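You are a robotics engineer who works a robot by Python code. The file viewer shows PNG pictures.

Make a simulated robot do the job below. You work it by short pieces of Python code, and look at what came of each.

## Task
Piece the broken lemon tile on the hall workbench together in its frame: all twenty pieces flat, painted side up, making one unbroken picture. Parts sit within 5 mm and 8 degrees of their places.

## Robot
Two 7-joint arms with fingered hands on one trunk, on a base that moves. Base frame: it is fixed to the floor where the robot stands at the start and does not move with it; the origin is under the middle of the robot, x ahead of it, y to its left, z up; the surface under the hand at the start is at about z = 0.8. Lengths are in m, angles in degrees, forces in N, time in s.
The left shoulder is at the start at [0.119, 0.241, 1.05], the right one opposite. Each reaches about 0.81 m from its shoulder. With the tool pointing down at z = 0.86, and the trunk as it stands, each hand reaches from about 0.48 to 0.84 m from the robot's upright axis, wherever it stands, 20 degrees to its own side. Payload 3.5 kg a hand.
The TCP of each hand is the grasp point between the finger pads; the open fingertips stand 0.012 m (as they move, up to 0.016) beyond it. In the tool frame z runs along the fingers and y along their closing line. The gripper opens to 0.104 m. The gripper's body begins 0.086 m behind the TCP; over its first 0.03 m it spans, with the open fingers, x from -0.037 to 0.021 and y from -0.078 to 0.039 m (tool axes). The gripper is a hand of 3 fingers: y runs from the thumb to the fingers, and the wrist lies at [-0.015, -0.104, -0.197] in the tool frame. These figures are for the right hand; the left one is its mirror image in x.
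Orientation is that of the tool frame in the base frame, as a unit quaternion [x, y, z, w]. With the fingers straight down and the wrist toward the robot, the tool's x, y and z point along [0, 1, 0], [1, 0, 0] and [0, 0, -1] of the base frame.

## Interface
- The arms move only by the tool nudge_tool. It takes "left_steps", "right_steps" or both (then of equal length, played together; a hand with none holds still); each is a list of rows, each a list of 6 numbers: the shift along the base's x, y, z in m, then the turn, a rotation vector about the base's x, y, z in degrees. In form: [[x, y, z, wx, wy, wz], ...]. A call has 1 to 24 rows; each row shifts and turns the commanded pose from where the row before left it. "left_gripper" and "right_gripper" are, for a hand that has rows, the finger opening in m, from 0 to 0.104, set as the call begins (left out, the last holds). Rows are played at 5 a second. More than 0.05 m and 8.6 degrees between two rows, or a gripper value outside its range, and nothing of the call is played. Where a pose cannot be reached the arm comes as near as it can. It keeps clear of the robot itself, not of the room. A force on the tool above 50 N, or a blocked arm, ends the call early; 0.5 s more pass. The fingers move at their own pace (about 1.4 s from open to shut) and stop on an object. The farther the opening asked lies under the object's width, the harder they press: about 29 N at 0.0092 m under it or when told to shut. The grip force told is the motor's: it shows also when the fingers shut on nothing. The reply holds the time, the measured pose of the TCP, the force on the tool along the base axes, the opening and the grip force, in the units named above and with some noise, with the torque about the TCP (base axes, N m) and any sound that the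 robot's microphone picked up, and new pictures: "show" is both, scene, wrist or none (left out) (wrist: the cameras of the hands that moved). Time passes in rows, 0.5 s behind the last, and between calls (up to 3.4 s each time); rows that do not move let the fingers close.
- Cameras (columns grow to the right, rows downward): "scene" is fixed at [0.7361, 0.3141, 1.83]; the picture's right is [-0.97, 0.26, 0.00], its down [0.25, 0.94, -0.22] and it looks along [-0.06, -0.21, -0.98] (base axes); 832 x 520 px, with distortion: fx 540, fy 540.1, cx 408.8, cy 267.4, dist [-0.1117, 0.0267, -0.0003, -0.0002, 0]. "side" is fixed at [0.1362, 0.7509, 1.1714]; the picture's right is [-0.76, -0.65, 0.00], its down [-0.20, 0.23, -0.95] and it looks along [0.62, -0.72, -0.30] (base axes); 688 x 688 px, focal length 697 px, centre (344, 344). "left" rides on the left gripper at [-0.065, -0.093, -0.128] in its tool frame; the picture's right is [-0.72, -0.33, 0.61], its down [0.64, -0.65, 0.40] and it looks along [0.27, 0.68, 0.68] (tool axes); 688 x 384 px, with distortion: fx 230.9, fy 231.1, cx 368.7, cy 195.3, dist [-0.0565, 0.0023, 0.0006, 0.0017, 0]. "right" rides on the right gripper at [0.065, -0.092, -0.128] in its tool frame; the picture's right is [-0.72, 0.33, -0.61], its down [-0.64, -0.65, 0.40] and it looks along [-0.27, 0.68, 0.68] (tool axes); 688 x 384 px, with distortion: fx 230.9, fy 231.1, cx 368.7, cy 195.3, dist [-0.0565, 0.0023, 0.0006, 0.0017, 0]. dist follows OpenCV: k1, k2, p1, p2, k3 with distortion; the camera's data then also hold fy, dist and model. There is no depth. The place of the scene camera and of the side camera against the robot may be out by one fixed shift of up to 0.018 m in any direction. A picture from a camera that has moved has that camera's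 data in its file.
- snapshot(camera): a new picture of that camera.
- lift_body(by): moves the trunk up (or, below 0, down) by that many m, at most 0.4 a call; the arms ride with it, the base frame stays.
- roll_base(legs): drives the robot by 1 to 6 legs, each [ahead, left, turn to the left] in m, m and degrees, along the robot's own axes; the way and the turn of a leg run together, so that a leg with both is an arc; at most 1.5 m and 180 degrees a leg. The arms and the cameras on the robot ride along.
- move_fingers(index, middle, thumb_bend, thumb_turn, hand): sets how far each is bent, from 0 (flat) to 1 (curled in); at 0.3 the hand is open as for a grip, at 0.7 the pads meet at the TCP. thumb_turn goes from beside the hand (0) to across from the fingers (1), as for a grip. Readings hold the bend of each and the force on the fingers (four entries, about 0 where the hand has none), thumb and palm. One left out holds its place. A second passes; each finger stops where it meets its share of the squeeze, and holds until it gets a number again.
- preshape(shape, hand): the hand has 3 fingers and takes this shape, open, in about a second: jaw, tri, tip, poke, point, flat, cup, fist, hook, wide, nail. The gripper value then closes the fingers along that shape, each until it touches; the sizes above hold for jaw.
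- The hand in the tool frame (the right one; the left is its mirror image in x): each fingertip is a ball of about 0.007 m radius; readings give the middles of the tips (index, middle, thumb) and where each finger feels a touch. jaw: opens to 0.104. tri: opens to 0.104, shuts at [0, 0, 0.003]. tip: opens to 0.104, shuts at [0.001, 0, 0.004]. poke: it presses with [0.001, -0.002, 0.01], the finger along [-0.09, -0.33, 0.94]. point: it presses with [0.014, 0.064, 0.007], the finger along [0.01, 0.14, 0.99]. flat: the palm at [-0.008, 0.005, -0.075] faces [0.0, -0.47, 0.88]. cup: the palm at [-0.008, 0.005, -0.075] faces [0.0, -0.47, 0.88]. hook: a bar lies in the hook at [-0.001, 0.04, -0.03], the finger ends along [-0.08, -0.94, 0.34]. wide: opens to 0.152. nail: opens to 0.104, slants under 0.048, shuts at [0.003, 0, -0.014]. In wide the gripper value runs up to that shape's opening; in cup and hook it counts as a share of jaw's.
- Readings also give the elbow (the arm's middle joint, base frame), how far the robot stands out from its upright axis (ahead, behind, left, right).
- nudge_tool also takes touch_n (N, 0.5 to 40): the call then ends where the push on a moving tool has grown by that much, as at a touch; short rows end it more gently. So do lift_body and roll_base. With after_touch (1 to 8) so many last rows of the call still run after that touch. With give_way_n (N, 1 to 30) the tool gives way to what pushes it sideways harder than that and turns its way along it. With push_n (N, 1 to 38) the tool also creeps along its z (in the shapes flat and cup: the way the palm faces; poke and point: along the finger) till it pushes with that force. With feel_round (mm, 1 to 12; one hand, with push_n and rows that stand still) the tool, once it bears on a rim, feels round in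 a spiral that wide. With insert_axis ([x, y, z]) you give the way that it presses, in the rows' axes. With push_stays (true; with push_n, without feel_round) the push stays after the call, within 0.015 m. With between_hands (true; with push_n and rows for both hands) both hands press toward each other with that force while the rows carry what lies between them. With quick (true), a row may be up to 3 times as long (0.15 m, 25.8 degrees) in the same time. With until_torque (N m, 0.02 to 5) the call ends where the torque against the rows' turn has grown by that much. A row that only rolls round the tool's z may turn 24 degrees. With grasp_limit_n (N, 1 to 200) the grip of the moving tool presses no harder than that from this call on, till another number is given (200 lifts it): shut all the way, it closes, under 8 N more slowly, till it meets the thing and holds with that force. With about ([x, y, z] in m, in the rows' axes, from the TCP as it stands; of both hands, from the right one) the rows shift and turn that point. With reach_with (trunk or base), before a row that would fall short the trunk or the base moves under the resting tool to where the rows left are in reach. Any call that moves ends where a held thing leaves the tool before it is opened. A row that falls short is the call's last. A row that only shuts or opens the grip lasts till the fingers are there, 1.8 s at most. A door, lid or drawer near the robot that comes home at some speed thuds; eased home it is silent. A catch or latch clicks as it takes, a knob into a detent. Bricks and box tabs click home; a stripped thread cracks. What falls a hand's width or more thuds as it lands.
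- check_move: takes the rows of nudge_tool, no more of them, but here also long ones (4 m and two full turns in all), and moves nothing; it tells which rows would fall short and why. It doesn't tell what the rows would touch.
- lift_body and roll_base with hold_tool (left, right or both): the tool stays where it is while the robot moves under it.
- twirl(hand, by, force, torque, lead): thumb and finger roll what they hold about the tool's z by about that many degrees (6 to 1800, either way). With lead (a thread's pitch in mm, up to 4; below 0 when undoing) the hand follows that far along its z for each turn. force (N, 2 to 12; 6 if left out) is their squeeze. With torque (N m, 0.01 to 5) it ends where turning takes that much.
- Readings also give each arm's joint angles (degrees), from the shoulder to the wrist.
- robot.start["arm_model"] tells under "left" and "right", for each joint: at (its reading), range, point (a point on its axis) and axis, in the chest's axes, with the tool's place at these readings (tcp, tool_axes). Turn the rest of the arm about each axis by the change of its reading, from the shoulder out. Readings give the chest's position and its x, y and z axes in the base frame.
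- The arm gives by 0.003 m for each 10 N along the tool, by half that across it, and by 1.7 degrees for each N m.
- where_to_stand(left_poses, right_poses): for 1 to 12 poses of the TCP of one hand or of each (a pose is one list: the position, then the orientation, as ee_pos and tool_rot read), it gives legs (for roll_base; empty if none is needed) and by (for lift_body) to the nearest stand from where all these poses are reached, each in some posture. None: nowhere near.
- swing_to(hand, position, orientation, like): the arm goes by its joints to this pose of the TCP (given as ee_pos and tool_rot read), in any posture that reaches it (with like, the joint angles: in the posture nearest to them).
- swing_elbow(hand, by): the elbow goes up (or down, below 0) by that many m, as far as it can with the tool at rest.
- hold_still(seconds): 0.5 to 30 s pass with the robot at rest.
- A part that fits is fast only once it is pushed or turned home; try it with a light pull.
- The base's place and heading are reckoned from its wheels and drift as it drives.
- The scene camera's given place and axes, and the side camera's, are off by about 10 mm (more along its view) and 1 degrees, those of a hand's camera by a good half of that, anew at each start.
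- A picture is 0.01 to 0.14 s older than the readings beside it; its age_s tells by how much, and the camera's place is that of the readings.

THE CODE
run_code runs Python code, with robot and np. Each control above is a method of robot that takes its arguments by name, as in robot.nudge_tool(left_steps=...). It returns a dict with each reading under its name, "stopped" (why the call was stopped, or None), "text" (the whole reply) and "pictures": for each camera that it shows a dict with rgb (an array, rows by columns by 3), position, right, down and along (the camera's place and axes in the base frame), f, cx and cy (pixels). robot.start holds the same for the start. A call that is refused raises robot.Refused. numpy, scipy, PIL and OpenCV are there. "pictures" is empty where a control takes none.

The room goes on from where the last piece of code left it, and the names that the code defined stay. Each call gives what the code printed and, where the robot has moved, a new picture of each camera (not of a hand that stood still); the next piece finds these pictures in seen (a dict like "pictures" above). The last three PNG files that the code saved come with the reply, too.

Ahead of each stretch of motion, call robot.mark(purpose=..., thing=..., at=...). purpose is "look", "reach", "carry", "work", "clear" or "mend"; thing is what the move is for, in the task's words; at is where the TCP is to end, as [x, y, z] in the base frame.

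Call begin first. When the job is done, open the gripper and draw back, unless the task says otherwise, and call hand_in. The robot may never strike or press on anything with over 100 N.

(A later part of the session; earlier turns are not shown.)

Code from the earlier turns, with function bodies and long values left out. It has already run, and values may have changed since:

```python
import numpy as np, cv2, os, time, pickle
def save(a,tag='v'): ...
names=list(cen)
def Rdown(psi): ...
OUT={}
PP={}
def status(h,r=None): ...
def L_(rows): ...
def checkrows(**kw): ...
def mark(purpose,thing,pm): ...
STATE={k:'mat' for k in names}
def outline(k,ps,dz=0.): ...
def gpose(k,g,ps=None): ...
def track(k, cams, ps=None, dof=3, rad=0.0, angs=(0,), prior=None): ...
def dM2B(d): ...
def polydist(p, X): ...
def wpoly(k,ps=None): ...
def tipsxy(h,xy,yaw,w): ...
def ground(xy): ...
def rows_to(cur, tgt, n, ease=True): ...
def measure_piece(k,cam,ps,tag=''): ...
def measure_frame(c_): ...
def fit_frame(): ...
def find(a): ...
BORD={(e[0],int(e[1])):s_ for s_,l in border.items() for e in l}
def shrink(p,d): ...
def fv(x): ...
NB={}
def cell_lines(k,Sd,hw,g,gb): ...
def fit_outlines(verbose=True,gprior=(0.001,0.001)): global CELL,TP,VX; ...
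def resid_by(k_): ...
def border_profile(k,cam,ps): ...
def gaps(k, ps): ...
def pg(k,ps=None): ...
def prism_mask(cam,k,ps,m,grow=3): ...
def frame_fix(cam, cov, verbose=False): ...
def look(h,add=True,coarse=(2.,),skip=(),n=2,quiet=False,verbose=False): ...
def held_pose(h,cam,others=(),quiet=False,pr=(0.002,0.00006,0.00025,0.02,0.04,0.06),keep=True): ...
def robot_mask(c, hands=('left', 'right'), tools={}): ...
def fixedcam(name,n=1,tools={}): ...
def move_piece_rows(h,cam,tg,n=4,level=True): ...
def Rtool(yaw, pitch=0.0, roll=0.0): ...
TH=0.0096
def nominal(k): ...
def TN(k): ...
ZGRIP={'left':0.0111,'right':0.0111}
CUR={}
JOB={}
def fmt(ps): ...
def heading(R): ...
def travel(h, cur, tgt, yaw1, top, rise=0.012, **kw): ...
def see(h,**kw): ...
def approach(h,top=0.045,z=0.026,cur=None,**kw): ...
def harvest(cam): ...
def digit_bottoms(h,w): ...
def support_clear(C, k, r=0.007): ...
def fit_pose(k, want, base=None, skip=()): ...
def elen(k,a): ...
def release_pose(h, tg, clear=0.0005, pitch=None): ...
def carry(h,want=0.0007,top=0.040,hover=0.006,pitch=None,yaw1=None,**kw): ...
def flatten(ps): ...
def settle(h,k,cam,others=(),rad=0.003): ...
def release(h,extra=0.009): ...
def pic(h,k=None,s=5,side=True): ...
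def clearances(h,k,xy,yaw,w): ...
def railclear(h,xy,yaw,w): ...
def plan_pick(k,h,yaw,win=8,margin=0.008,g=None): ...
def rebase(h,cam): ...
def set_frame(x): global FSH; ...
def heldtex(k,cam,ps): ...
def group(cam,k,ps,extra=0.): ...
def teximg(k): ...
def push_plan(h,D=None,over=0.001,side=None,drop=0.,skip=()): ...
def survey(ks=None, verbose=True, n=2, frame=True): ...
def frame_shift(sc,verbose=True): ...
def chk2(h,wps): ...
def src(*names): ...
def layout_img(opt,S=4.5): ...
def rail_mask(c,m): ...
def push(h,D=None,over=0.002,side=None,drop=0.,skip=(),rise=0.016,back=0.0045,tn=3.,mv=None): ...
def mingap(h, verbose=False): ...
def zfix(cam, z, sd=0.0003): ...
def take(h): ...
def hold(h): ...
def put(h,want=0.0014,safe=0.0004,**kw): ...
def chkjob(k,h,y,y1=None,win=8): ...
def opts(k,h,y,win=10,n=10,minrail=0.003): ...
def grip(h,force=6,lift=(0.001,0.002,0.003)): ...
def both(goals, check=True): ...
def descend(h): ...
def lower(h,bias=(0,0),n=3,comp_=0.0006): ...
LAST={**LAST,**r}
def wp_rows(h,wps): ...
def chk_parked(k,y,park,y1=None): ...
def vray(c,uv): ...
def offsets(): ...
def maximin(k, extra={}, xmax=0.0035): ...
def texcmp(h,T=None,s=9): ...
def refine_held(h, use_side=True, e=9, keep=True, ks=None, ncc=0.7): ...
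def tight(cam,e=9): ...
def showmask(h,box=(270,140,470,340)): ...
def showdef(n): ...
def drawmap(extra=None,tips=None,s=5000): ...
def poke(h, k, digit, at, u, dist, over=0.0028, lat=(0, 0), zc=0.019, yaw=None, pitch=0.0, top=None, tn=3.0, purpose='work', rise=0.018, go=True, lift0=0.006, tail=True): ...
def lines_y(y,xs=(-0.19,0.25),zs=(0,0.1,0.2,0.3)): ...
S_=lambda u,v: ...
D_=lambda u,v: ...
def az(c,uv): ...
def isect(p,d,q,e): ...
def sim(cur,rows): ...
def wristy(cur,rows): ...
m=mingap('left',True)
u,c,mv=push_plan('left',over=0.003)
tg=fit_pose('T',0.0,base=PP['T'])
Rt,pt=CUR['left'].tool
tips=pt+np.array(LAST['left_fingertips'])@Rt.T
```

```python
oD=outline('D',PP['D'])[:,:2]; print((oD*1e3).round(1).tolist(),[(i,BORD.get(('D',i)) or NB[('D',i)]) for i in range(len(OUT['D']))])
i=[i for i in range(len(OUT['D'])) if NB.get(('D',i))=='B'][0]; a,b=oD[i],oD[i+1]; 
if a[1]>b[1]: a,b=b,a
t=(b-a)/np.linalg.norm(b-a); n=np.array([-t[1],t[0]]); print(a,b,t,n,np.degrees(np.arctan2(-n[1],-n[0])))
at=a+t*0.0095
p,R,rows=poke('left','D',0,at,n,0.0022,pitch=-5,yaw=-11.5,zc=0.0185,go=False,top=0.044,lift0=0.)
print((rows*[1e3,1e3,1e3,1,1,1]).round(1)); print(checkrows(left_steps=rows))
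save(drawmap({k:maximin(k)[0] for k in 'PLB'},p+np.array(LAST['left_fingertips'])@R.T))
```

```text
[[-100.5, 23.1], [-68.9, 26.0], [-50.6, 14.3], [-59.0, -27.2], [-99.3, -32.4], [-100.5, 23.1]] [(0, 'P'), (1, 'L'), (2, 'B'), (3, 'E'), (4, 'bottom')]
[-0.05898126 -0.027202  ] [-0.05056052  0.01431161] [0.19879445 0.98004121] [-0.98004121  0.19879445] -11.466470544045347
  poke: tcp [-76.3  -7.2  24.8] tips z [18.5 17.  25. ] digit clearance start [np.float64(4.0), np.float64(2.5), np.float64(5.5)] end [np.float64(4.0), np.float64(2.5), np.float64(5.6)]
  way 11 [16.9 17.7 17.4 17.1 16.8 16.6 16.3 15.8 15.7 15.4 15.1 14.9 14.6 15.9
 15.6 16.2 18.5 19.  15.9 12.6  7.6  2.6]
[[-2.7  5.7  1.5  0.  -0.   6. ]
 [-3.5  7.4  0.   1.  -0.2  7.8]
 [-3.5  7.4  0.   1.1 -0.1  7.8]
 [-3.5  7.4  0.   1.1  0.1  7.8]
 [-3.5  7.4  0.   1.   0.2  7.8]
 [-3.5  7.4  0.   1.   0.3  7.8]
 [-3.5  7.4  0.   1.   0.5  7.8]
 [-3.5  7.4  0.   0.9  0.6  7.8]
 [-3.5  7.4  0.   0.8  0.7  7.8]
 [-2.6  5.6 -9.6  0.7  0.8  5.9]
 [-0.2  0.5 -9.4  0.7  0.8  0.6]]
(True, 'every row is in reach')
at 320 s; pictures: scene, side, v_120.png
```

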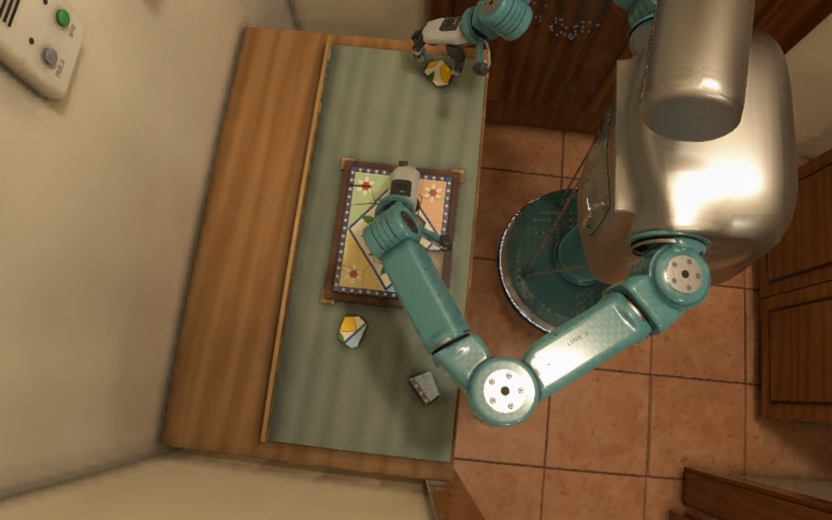

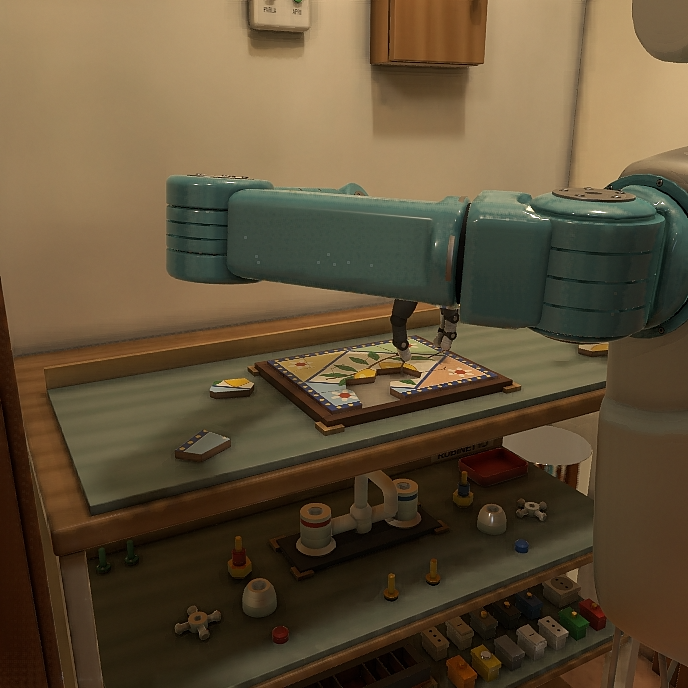

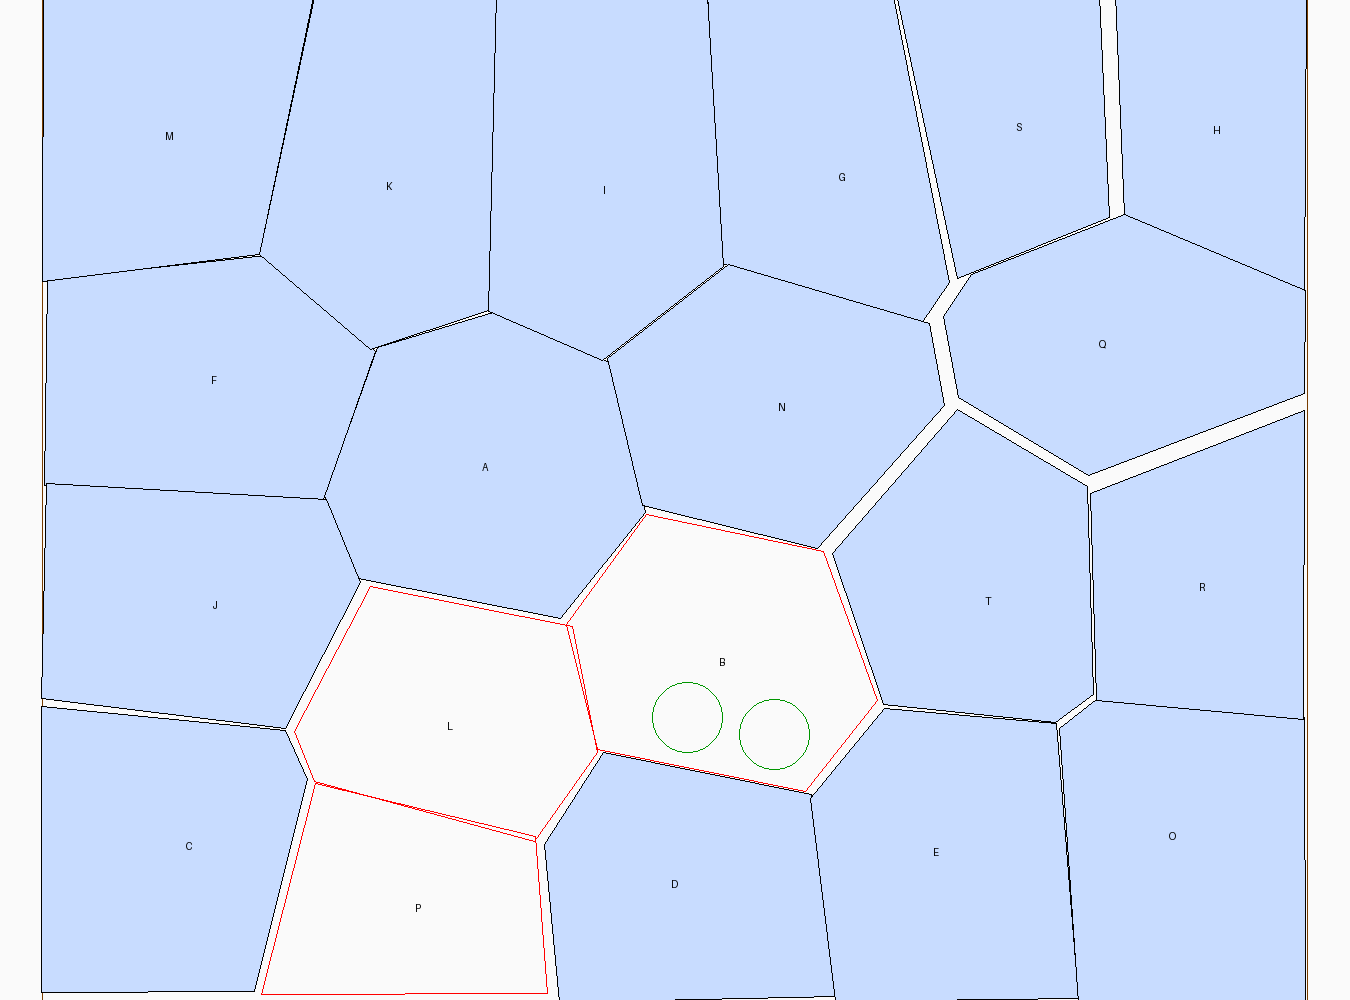

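```python
cam=poke('left','D',0,at,(-0.99,0.13),0.0022,pitch=-5,yaw=-11.5,zc=0.0190,top=0.044,lift0=0.,over=0.0028,tn=3.)
status('left'); print(maximin('B')[1:]); pg('B',maximin('B')[0]); pic('left')
```

```text
poke: tcp [-76.2  -6.5  25.3] tips z [19.  17.5 25.5] digit clearance start [np.float64(4.5), np.float64(3.0), np.float64(6.0)] end [np.float64(4.5), np.float64(3.0), np.float64(6.1)]
  way 11 [16.9 17.7 17.4 17.1 16.8 16.6 16.3 15.8 15.7 15.4 15.1 14.9 14.6 15.9
 15.6 16.4 18.5 19.  16.  13.1  8.1  3.1]
  >> left joints allow a turn about the tool's z of: [230.0, -100.0]
 look left tcp [-75.67  -7.61  26.16] sd [0.11 0.09 0.13] yaw -11.57 tilt [-4.6  0.9] vs pred [-0.3  0.3  0. ] EOTRCNQGS fr 0
  at start, off [-0.5  1.1 -1. ] ff [0.0, 0.1, 0.0, 0.0, 0.0]
  >> left joints allow a turn about the tool's z of: [230.0, -100.0]
  stopped None
 look left tcp [-80.62  -4.46  43.63] sd [0.18 0.11 0.28] yaw -11.64 tilt [-4.6  1. ] vs pred [-1.3  0.8  0.4] EOTRNQG fr 0
  lies D xyz [-78.65  -1.79  17.1 ] yaw -0.11 tilt [0. 0.] ncc [0.85] | free xyz [-78.78  -1.83  17.09] yaw -0.09 tilt [1.2 1. ] [0.85]
  gaps D {'E': [0.28, 0.69], 'bottom': [-0.09, -0.27]}
 left t325.9 pM [-80.7  -5.8  43.9] yaw -11.7 F [1.1, 0.6, 0.8] w 0.0510 grip 0.1 ff [0.0, 0.1, 0.0, 0.0, 0.0] q [125, 48, -110, 137, 61, -70, 84] elb [-0.21  0.3   0.31]
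(np.float64(0.0008567784361573212), array([3.63279452e-04, 6.53899645e-04, 7.82964359e-05]))
  gaps B {'A': [1.71, 0.86], 'N': [1.45, 0.86], 'T': [1.34, 1.07], 'E': [1.4, 1.64], 'D': [0.86, 0.86]}
at 326 s; pictures: scene, left, side, v_121.png
```

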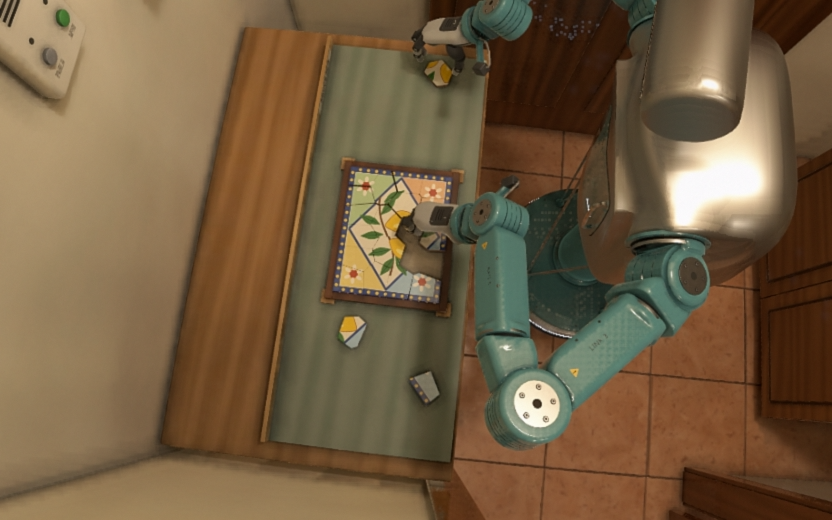

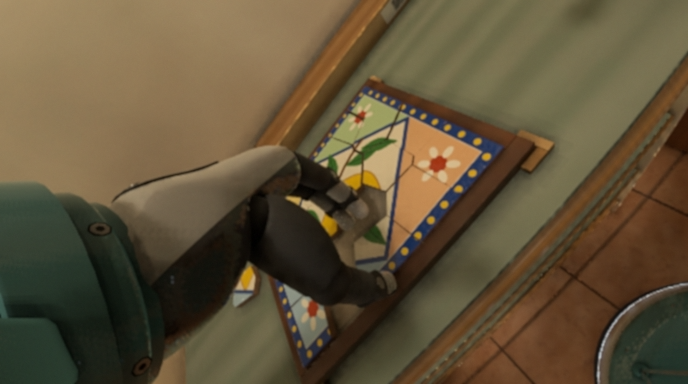

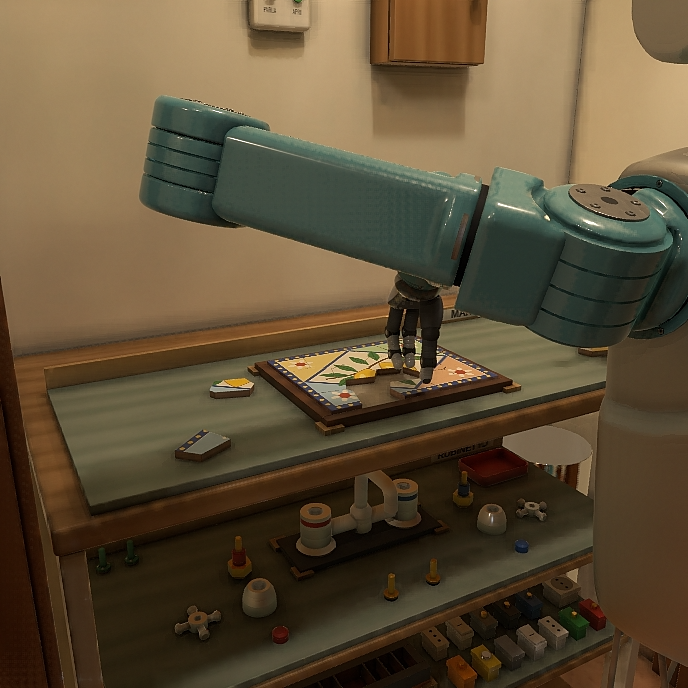

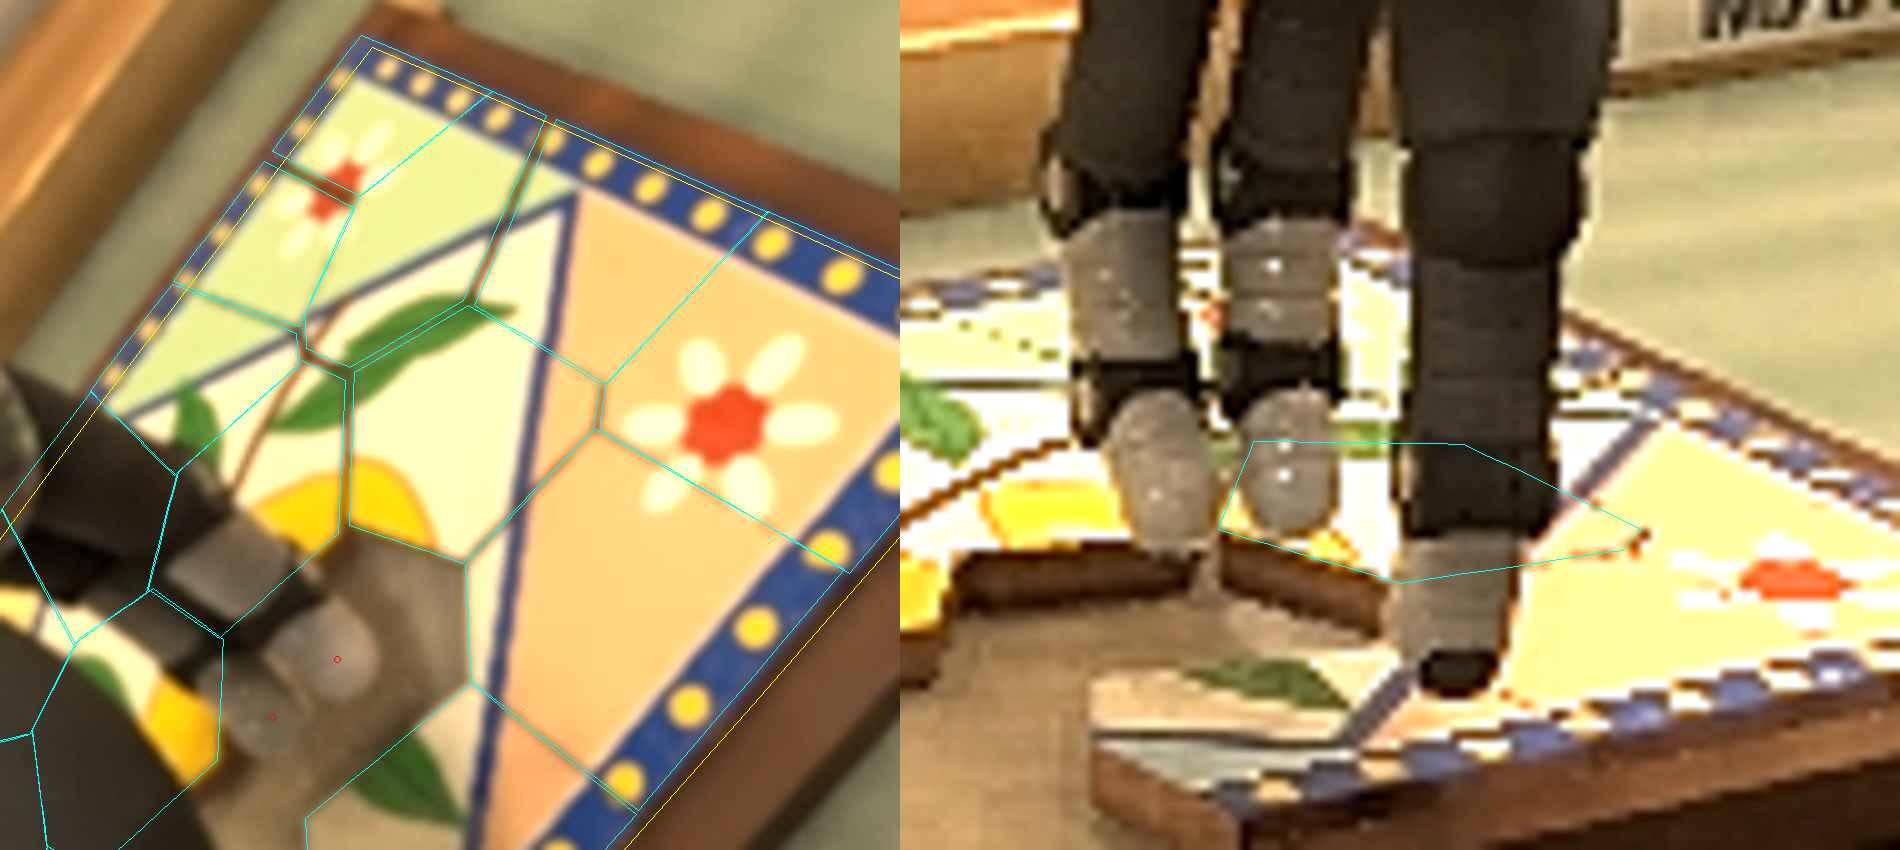

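```python
opts('L','left',-11,win=10,n=6); opts('B','right',-21,win=8,n=6)
cam=see('right'); status('right')
JL=dict(plan_pick('L','left',-11,win=3)); JB=dict(plan_pick('B','right',-21,win=3))
for k,h,J in (('L','left',JL),('B','right',JB)):
    tg=maximin(k)[0]; xy,yw=gpose(k,J['g'],tg); print(k,xy,yw)
    tp=tipsxy(h,xy,yw,J['g']['w']); print(np.array(tp)*1e3)
    print([round(support_clear(np.r_[t[:2],0.0241],k)*1e3,1) for t in tp], [round(min(polydist(wpoly(j),t[:2])[0] for j in names if STATE[j]=='set')*1e3,1) for t in tp])
```

```text
0 yaw -11 e -1 w 41.7 sc 6 mg 10.2 dy 0.5 (-2, -2, 6) [26.4 42.7 53.1] rail 66.6
1 yaw -12 e -1 w 41.6 sc 6 mg 10.7 dy 0.2 (-1, -1, 5) [25.8 42.  53.6] rail 66.4
2 yaw -11 e -2 w 41.7 sc 6 mg 11.2 dy 0.5 (-2, -2, 6) [25.4 41.7 52.1] rail 66.8
3 yaw -11 e 0 w 41.6 sc 6 mg 9.2 dy 0.5 (-2, -2, 6) [27.3 43.7 54. ] rail 66.4
4 yaw -13 e -1 w 41.5 sc 7 mg 11.2 dy -0.1 (0, 0, 4) [25.2 41.3 54.2] rail 66.3
5 yaw -12 e -2 w 41.6 sc 7 mg 11.7 dy 0.2 (-1, -1, 5) [24.9 41.  52.7] rail 66.6
0 yaw -21 e 2 w 54.5 sc 12 mg 4.3 dy 0.0 (0, 0, -7) [220.9 236.7 190.3] rail 169.8
1 yaw -19 e 1 w 54.2 sc 12 mg 4.3 dy -0.6 (-2, -2, -5) [220.4 236.5 192.6] rail 169.9
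2 yaw -20 e 1 w 54.3 sc 13 mg 3.9 dy -0.3 (-1, -1, -6) [221.1 237.1 192. ] rail 170.0
3 yaw -22 e 3 w 54.7 sc 13 mg 4.1 dy 0.3 (1, 1, -8) [220.6 236.4 188.7] rail 169.5
4 yaw -22 e 2 w 54.6 sc 13 mg 3.7 dy 0.3 (1, 1, -8) [221.5 237.3 189.6] rail 169.9
5 yaw -20 e 2 w 54.4 sc 13 mg 3.9 dy -0.3 (-1, -1, -6) [220.2 236.2 191. ] rail 169.6
 look right tcp [ -47.7  -361.34   44.3 ] sd [0.43 0.55 0.91] yaw -20.56 tilt [-0.   0.2] vs pred [1.4 1.1 0. ] B fr 0
 right t325.9 pM [ -49.4 -362.4   46.1] yaw -20.6 F [-0.5, 0.0, -0.3] w 0.0634 grip 0.1 ff [0.0, 0.0, 0.0, 0.0, 0.0] q [109, 51, -94, 134, 54, -95, 102] elb [-0.22 -0.61  0.26]
pick L left xy [ 56.7 195.1] yaw -11.0 w 41.7 sc 6 ang (-2, -2, 6) e -1 mg 10 dy 0.5 clear own [3.6 3.1 4. ] others [26.4 42.7 53.1] rail 67
pick B right xy [ -50. -361.] yaw -21.0 w 54.5 sc 12 ang (0, 0, -7) e 2 mg 4 dy 0.0 clear own [3.4 3.4 4. ] others [220.9 236.7 190.3] rail 170
L [-0.04231133  0.04344313] -9.517079117967796
[[-16.04677235  32.95617037]
 [-13.23596519  49.72218847]
 [-70.15968589  48.11188372]]
[np.float64(0.0), np.float64(0.0), np.float64(9.6)] [np.float64(-5.6), np.float64(-5.1), np.float64(21.6)]
B [-0.03357563 -0.00893693] 102.662594848797
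[[-46.89283995  22.9654877 ]
 [-30.30631631  26.69204557]
 [-25.98096311 -42.74000993]]
[np.float64(9.6), np.float64(9.6), np.float64(0.0)] [np.float64(9.3), np.float64(7.2), np.float64(-5.8)]
at 326 s; pictures: none, as the robot has not moved
```

```python
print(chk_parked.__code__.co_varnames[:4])
JOB['left']=JL; JOB['right']=JB
# reach check of the right hand's whole job with the left parked over L
rl=wp_rows('left',[(np.r_[JL['xy'],0.042],JL['yaw'])]) if False else None
mark('reach',TN('B'),np.r_[JB['xy'],ZGRIP['right']])
goals={'left':(JL['xy'],JL['yaw'],0.040,0.046,JL['w']),'right':(JB['xy'],JB['yaw'],0.026,0.044,None)}
both(goals,check=False)
n=max(len(travel(h,CUR[h].tool,(Rdown(np.radians(g[1])),np.r_[g[0],g[2]]),g[1],g[3])) for h,g in goals.items())
for h,g in goals.items():
    rows=travel(h,CUR[h].tool,(Rdown(np.radians(g[1])),np.r_[g[0],g[2]]),g[1],g[3],n=n); print(h); print((rows*[1e3,1e3,1e3,1,1,1]).round(1))
```

```text
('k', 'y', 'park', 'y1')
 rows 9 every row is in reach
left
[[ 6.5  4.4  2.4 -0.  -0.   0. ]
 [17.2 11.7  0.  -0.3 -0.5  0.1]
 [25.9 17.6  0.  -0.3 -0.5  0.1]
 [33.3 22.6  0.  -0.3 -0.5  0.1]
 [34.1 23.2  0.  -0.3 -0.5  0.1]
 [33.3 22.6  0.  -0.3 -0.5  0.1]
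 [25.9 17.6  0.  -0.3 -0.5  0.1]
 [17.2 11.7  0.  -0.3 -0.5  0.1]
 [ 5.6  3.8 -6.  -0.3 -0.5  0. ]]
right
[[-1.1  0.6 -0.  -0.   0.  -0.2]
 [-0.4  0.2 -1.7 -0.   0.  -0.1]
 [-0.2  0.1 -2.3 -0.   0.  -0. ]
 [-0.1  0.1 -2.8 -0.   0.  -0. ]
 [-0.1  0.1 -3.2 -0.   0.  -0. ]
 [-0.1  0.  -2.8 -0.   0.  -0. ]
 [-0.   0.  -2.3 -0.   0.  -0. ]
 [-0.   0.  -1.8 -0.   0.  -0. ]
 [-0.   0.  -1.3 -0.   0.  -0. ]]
at 326 s; pictures: scene, side
```

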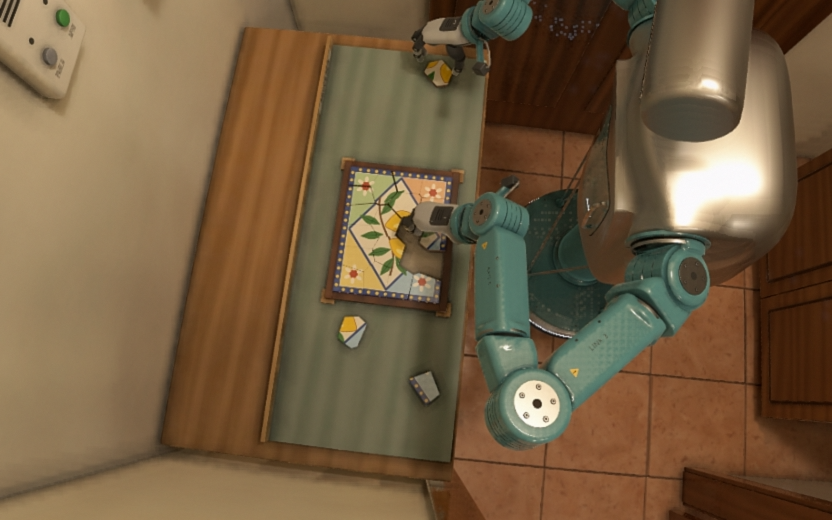

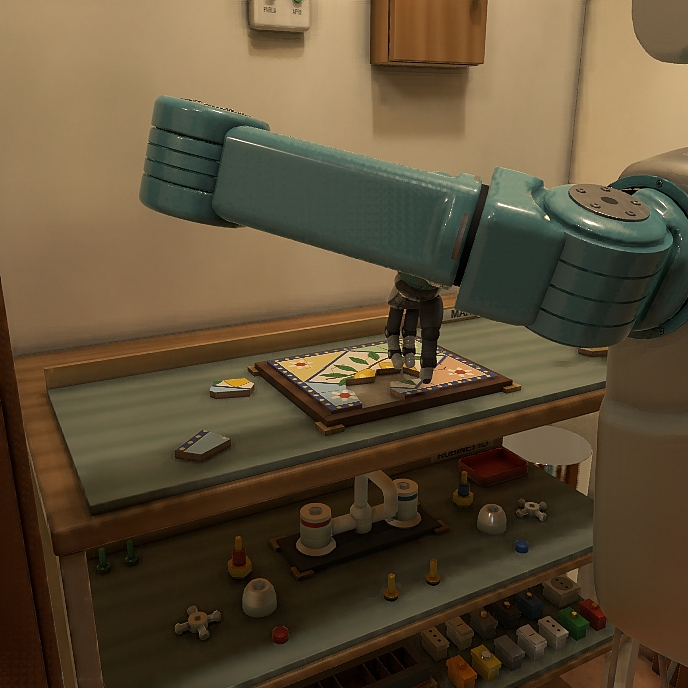

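```python
def seg(p0,y0,p1,y1,n):
    d=dM2B(np.array(p1)-np.array(p0))/n; return [list(d)+[0,0,(y1-y0)/n]]*n
pr=CUR['right'].tool[1]; pl=CUR['left'].tool[1]
rr=seg(pr,-20.6,np.r_[JB['xy'],0.01],-21,2)+seg(np.r_[JB['xy'],0.01],-21,np.r_[JB['xy'],0.04],-21,1)+seg(np.r_[JB['xy'],0.04],-21,[-0.0336,-0.009,0.04],102.7,10)+seg([-0.0336,-0.009,0.04],102.7,[-0.0336,-0.009,0.02],102.7,1)
rl=seg(pl,-11.6,np.r_[JL['xy'],0.04],-11,2); rl=rl+[[0]*6]*(len(rr)-len(rl))
print(robot.check_move(left_steps=L_(np.array(rl)),right_steps=L_(np.array(rr)))['text'][:600])
cur=(Rdown(np.radians(-21)),np.r_[JB['xy'],0.015])
rows=travel('right',cur,(Rdown(np.radians(102.7)),np.r_[-0.0336,-0.009,0.03]),102.7,0.04,rise=0.016)
print(len(rows)); print((np.array([(p+R@[-0.015,-0.104,-0.197])[:2] for R,p in sim(cur,rows)])*1e3).round(0).T)
```

```text
every row is in reach
left fingertips at the last pose, as now bent (base frame): [[0.821, 0.171, 0.847], [0.83, 0.185, 0.847], [0.769, 0.211, 0.853]]
right fingertips at the last pose, as now bent (base frame): [[0.639, 0.076, 0.831], [0.656, 0.075, 0.831], [0.633, -0.001, 0.832]]
18
[[-152. -152. -153. -154. -152. -148. -143. -135. -126. -115. -102.  -89.
   -74.  -59.  -43.  -27.  -12.    2.    4.]
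 [-338. -338. -335. -327. -319. -311. -302. -292. -282. -270. -257. -242.
  -225. -206. -185. -162. -137. -114. -110.]]
at 326 s; pictures: scene, side
```

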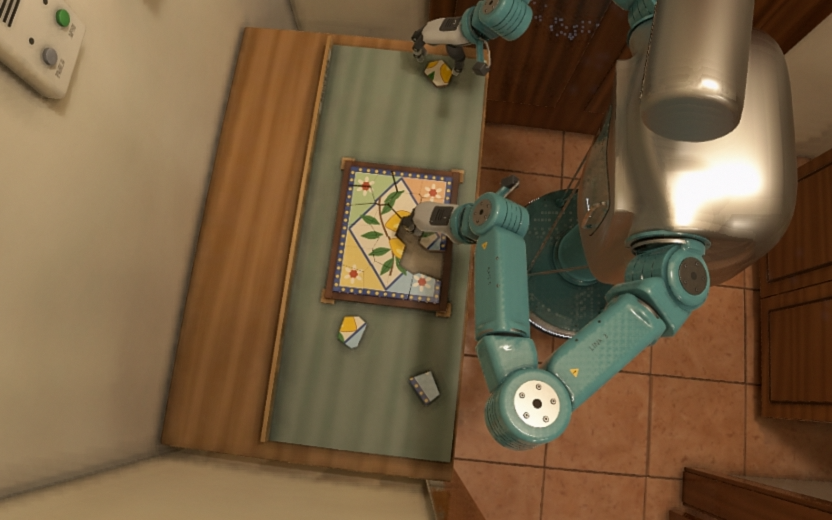

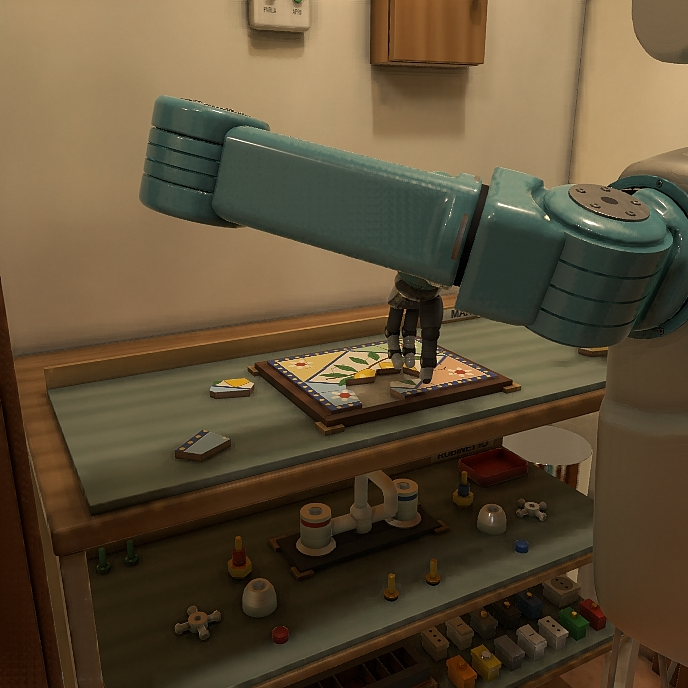

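```python
goals={'left':(JL['xy'],JL['yaw'],0.038,0.046,None),'right':(JB['xy'],JB['yaw'],0.026,0.044,None)}
mark('reach',TN('B'),np.r_[JB['xy'],ZGRIP['right']])
r=both(goals); see('left'); cam=see('right'); status('left'); status('right')
ps,_,gg=track('B',[cam]); print('  piece off by',((ps[1]-PP['B'][1])*1e3).round(2),[round(g['ncc'],2) for g in gg],'hand off by',((cam.tool[1][:2]-JB['xy'])*1e3).round(1)); harvest(cam)
sc=survey(frame=True); offsets(); print(maximin('B')[1:]); pg('B',maximin('B')[0]); pic('right',side=False)
```

```text
rows 9 every row is in reach
  >> left joints allow a turn about the tool's z of: [120.0, -170.0] / right joints allow a turn about the tool's z of: [70.0, -260.0]
 look left tcp [ 57.84 195.02  37.17] sd [0.12 0.07 0.22] yaw -11.08 tilt [-0.3  0. ] vs pred [ 0.5  0.5 -0. ] JFALMKING fr 0
 look right tcp [ -50.66 -359.49   26.8 ] sd [0.46 0.61 0.89] yaw -21.07 tilt [-0.1  0.2] vs pred [ 0.9  1.2 -0.6] B fr 0
 left t328.2 pM [ 55.9 193.6  38.8] yaw -11.0 F [-0.6, -0.1, -0.2] w 0.0510 grip 0.1 ff [0.0, 0.1, 0.0, 0.0, 0.1] q [123, 67, -115, 103, 75, -47, 32] elb [-0.29  0.36  0.28]
 right t328.2 pM [ -51.1 -361.7   27. ] yaw -21.1 F [0.2, 0.1, 0.2] w 0.0634 grip 0.1 ff [0.0, 0.1, 0.0, 0.0, 0.0] q [106, 51, -96, 134, 50, -95, 104] elb [-0.22 -0.61  0.25]
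  piece off by [-0.06 -0.15  0.  ] [0.91] hand off by [-0.6  1.5]
 survey A(0.00 0.00 0.01|0.97) C?0.68 D(-0.01 -0.06 0.27|0.97) E(-0.03 0.04 0.08|0.95) F(-0.00 -0.00 0.00|0.97) G(-0.00 -0.00 -0.01|0.98) H(-0.00 -0.00 0.02|0.95) I(0.00 -0.00 0.02|0.95) J(-0.02 -0.03 0.07|0.96) K(-0.01 -0.00 0.00|0.96) M(-0.01 -0.00 0.02|0.98) N(-0.00 -0.00 -0.01|0.96) O(-0.01 -0.00 -0.00|0.97) Q(-0.00 0.01 0.02|0.98) R(0.04 -0.05 0.07|0.97) S(0.01 0.00 -0.01|0.97) T(0.37 -0.47 -0.33|0.97)
A(1.0,0.8,-1.6°) C(1.4,1.1,0.2°) D(-0.8,-0.9,0.4°) E(-0.2,-0.8,0.8°) F(1.4,0.2,-0.9°) G(0.6,2.6,-1.1°) H(0.7,-0.8,-0.3°) I(0.8,2.0,-0.9°) J(1.9,0.6,-1.2°) K(0.9,1.1,-0.4°) M(1.1,0.7,-0.2°) N(1.0,1.9,-0.8°) O(-0.8,-0.6,0.1°) Q(1.6,-0.6,-0.5°) R(-1.4,-0.5,-0.1°) S(0.7,1.9,-0.0°) T(0.4,-0.7,-0.6°) 
(np.float64(0.0008242126440406695), array([0.00031731, 0.00065759, 0.00019508]))
  gaps B {'A': [1.8, 0.82], 'N': [1.6, 0.82], 'T': [2.07, 1.46], 'E': [1.4, 1.56], 'D': [0.82, 0.82]}
at 328 s; pictures: scene, right, left, side, v_122.png
```

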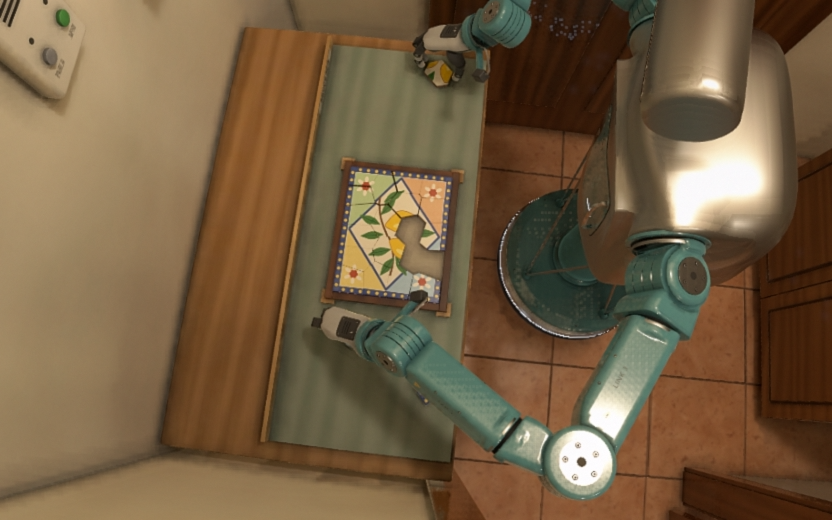

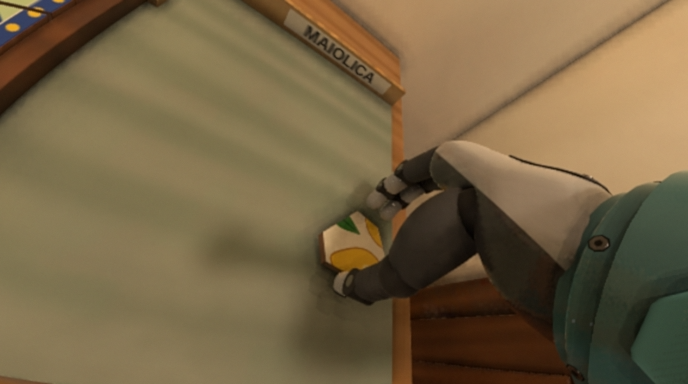

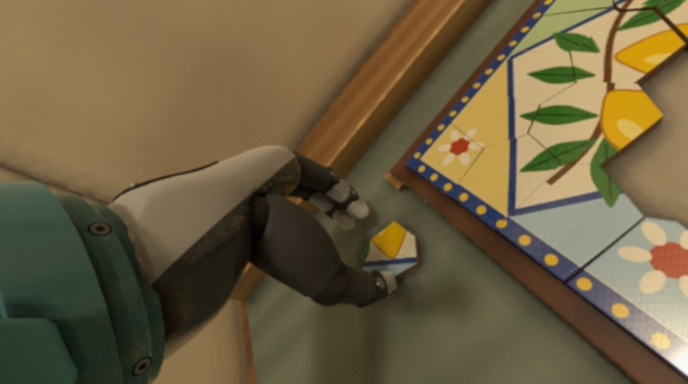

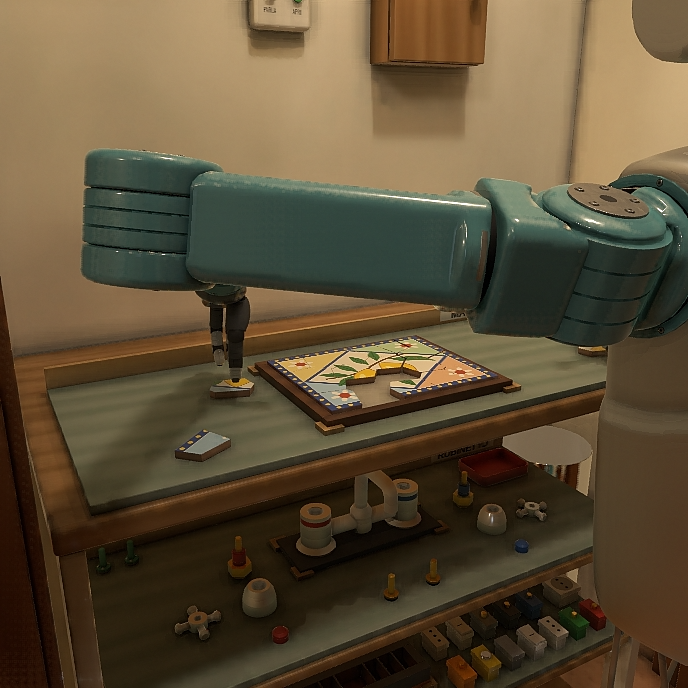

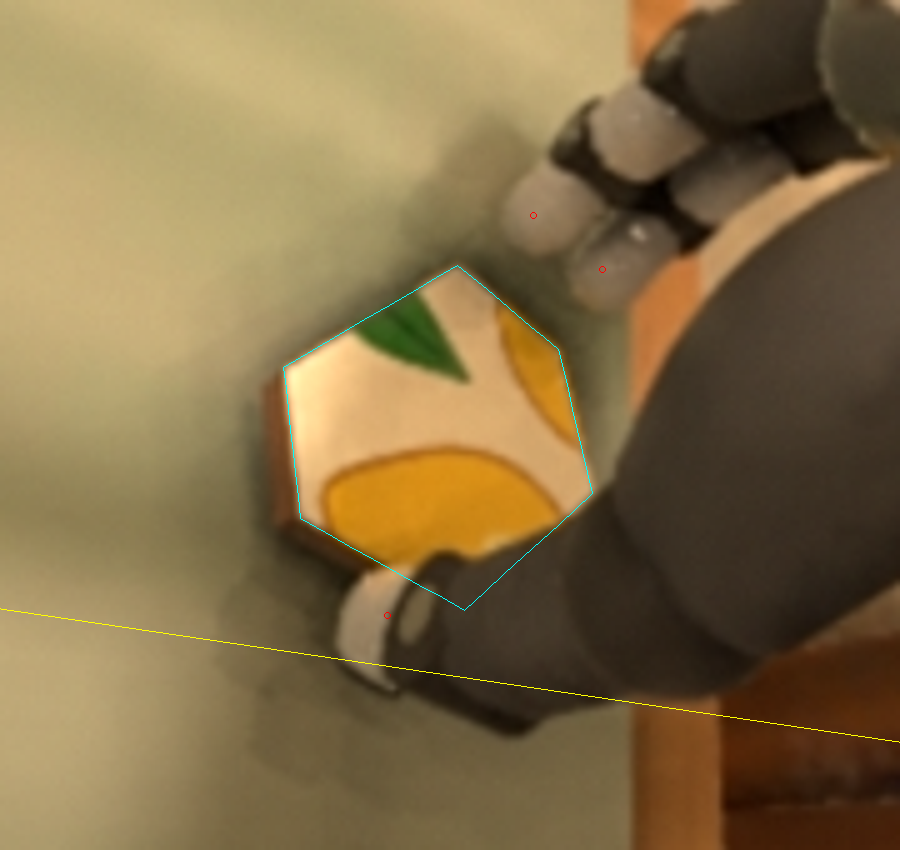

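```python
ok=take('right'); print(ok); status('right'); pic('right',side=False)
```

```text
>> right joints allow a turn about the tool's z of: [70.0, -260.0] / a touch in row 9; it went on from row 11
 look right tcp [ -49.28 -362.44    9.89] sd [0.49 0.62 0.85] yaw -21.18 tilt [ 0.  -0.4] vs pred [ 0.9  1.1 -0.6] B fr 0
  down: off [ 0.7 -1.4] ff [0.1, 0.5, 0.0, 0.0, 0.0] touch [None, [-0.0069, 0.0376, 0.0115], None]
  z fixed [ -49.38 -362.32   10.08]
  >> right joints allow a turn about the tool's z of: [70.0, -260.0]
  grip w 49.6 ff [3.6, 2.2, 0.0, 0.1, 5.8] touch [[0.0057, 0.0264, 0.0046], [-0.0117, 0.0248, 0.004], [0.0019, -0.0296, 0.0022]]
 look right tcp [ -51.45 -362.36   15.12] sd [1.25 1.24 1.22] yaw -21.16 tilt [-0.1 -0.3] vs pred [0. 0. 0.]  fr 0
 held B xyz [ -53.95 -362.36   14.03] yaw -124.00 tilt [-0.  0.] slip [ 0.37 -0.8   0.01] [-0.2  -0.11  0.52] ncc [0.99]
  piece in tool [-0.9 -2.3  1.1]
  hold ok tilt 0.3
True
 right t332.9 pM [ -49.9 -363.8   14.9] yaw -21.1 F [0.0, -0.2, 0.1] w 0.0496 grip 6.6 ff [3.6, 2.2, 0.0, 0.1, 5.8] q [104, 51, -96, 134, 48, -94, 104] elb [-0.21 -0.61  0.24]
at 333 s; pictures: scene, right, side, v_123.png
```

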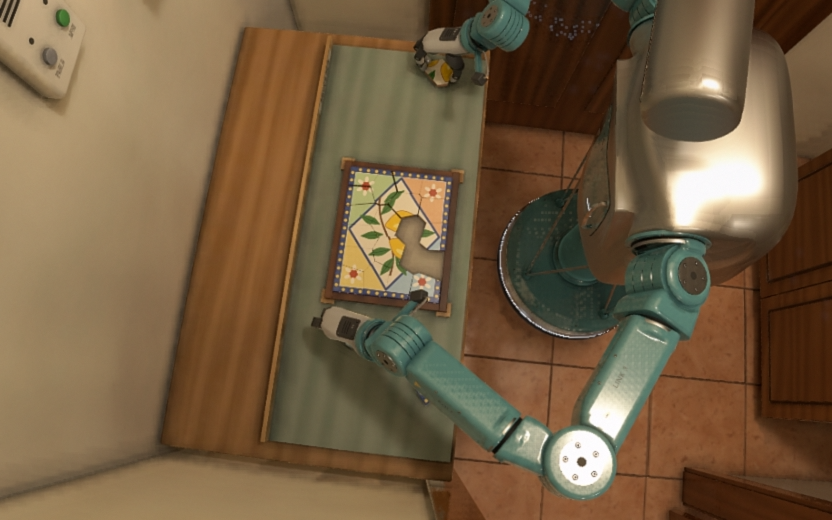

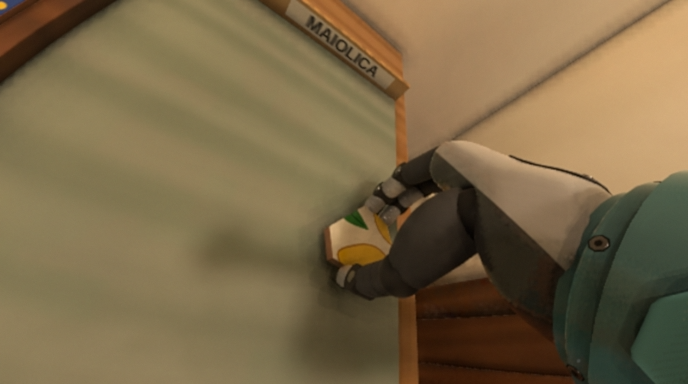

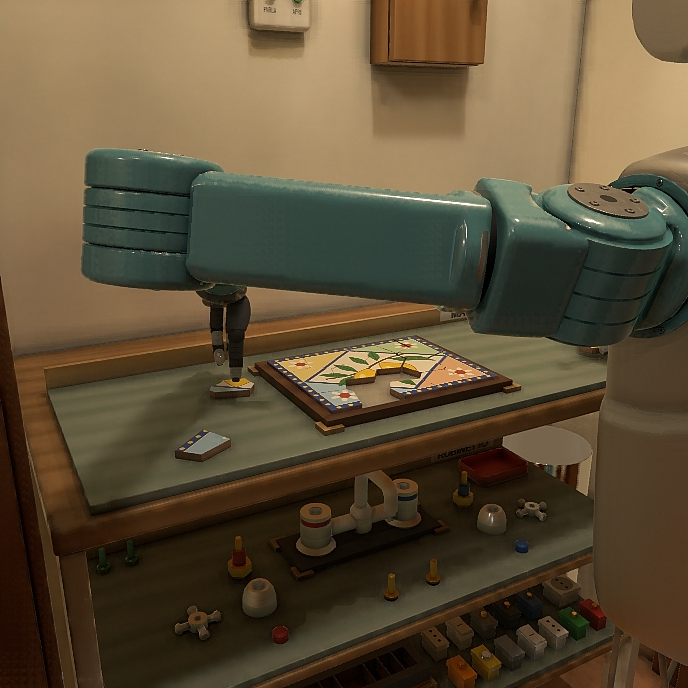

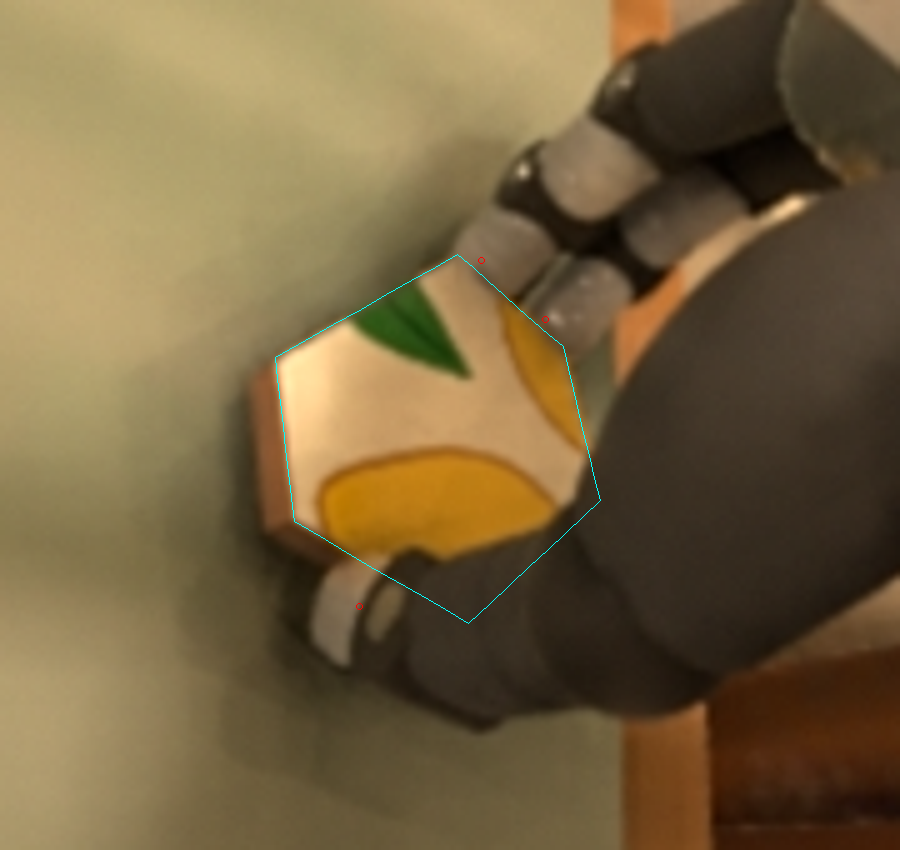

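```python
want={'A':0.0016,'N':0.0012,'T':0.0014,'E':0.0012,'D':0.0010,'*':0.0013}
tg=fit_pose('B',want); pg('B',tg)
for p_ in (None,0,-3,-4.5):
    JOB['right']['fixpitch']=p_; tool,ps=release_pose('right',tg,pitch=p_); print(p_,JOB['right']['pitch'],(JOB['right']['cl']*1e3).round(1),(outline('B',ps,-TH)[:,2]*1e3).round(1))
cam=carry('right',want=want,yaw1=102.7,hover=0.0070,pitch=-3.5)
status('right'); refine_held('right',False); pic('right')
```

```text
gaps B {'A': [1.93, 1.29], 'N': [1.23, 0.92], 'T': [1.53, 1.33], 'E': [0.95, 1.4], 'D': [0.64, 1.18]}
None -4.754897079501184 [4.3 4.4 0.5] [14.  14.  15.8 18.5 18.7 17.2 14. ]
0 0 [10.1 10.1  0.5] [18.9 18.9 18.9 18.9 18.9 18.9 18.9]
-3 -3 [6.5 6.5 0.5] [15.8 15.8 16.9 18.6 18.8 17.8 15.8]
-4.5 -4.5 [4.7 4.7 0.5] [14.3 14.3 15.9 18.5 18.7 17.3 14.3]
  gaps B {'A': [1.93, 1.29], 'N': [1.23, 0.92], 'T': [1.53, 1.33], 'E': [0.95, 1.4], 'D': [0.64, 1.18]}
  release at xyz [-31.32  -9.3   26.61] yaw -0.30 tilt [-0.8  3.4] pitch -3.5 digit clearance [5.9 5.9 0.5] end yaw 103
  >> right joints allow a turn about the tool's z of: [120.0, -30.0]
  w 48.7 ff [3.8, 2.1, 0.0, 0.0, 5.9] touch [[0.0054, 0.0253, 0.0044], [-0.0108, 0.0248, 0.0038], [-0.0004, -0.0289, 0.0034]]
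 look right tcp [-34.31  -7.33  35.67] sd [0.06 0.07 0.12] yaw 102.65 tilt [ 0.8 -3.3] vs pred [-1.3 -0.9  0.3] OERDGC fr 2
 held B xyz [-32.19  -9.39  34.22] yaw 0.66 tilt [-3.4  2.8] slip [-0.72 -0.04  0.5 ] [ 0.15 -2.91 -0.78] ncc [0.97]
  gaps B {'A': [2.78, 1.69], 'N': [2.07, 1.15], 'T': [1.62, 0.89], 'E': [0.54, 0.6], 'D': [0.51, 0.33]}
 right t337.0 pM [-33.4  -8.4  36.6] yaw 102.5 F [0.2, 0.5, 1.0] w 0.0487 grip 5.8 ff [3.8, 2.1, 0.0, 0.0, 5.9] q [101, -3, -84, 65, 103, -65, -37] elb [-0.13 -0.35  0.23]
 refined B xyz [-32.19  -9.41  34.12] yaw 0.82 tilt [-3.1  2.6] tool shift [-0.05  0.02 -0.01] dT [-0.03 -0.05  0.09] [-0.17  0.36 -0.14] C0.93/1807 D0.88/2131 E0.83/2444 G0.90/2209 I0.87/2216 K0.81/1076 N0.88/1151 O0.85/2448 R0.88/1149 T0.88/1927 held0.82/1779
  gaps B {'A': [2.84, 1.68], 'N': [2.15, 1.13], 'T': [1.66, 0.84], 'E': [0.55, 0.54], 'D': [0.54, 0.25]}
at 337 s; pictures: scene, right, side, v_124.png
```

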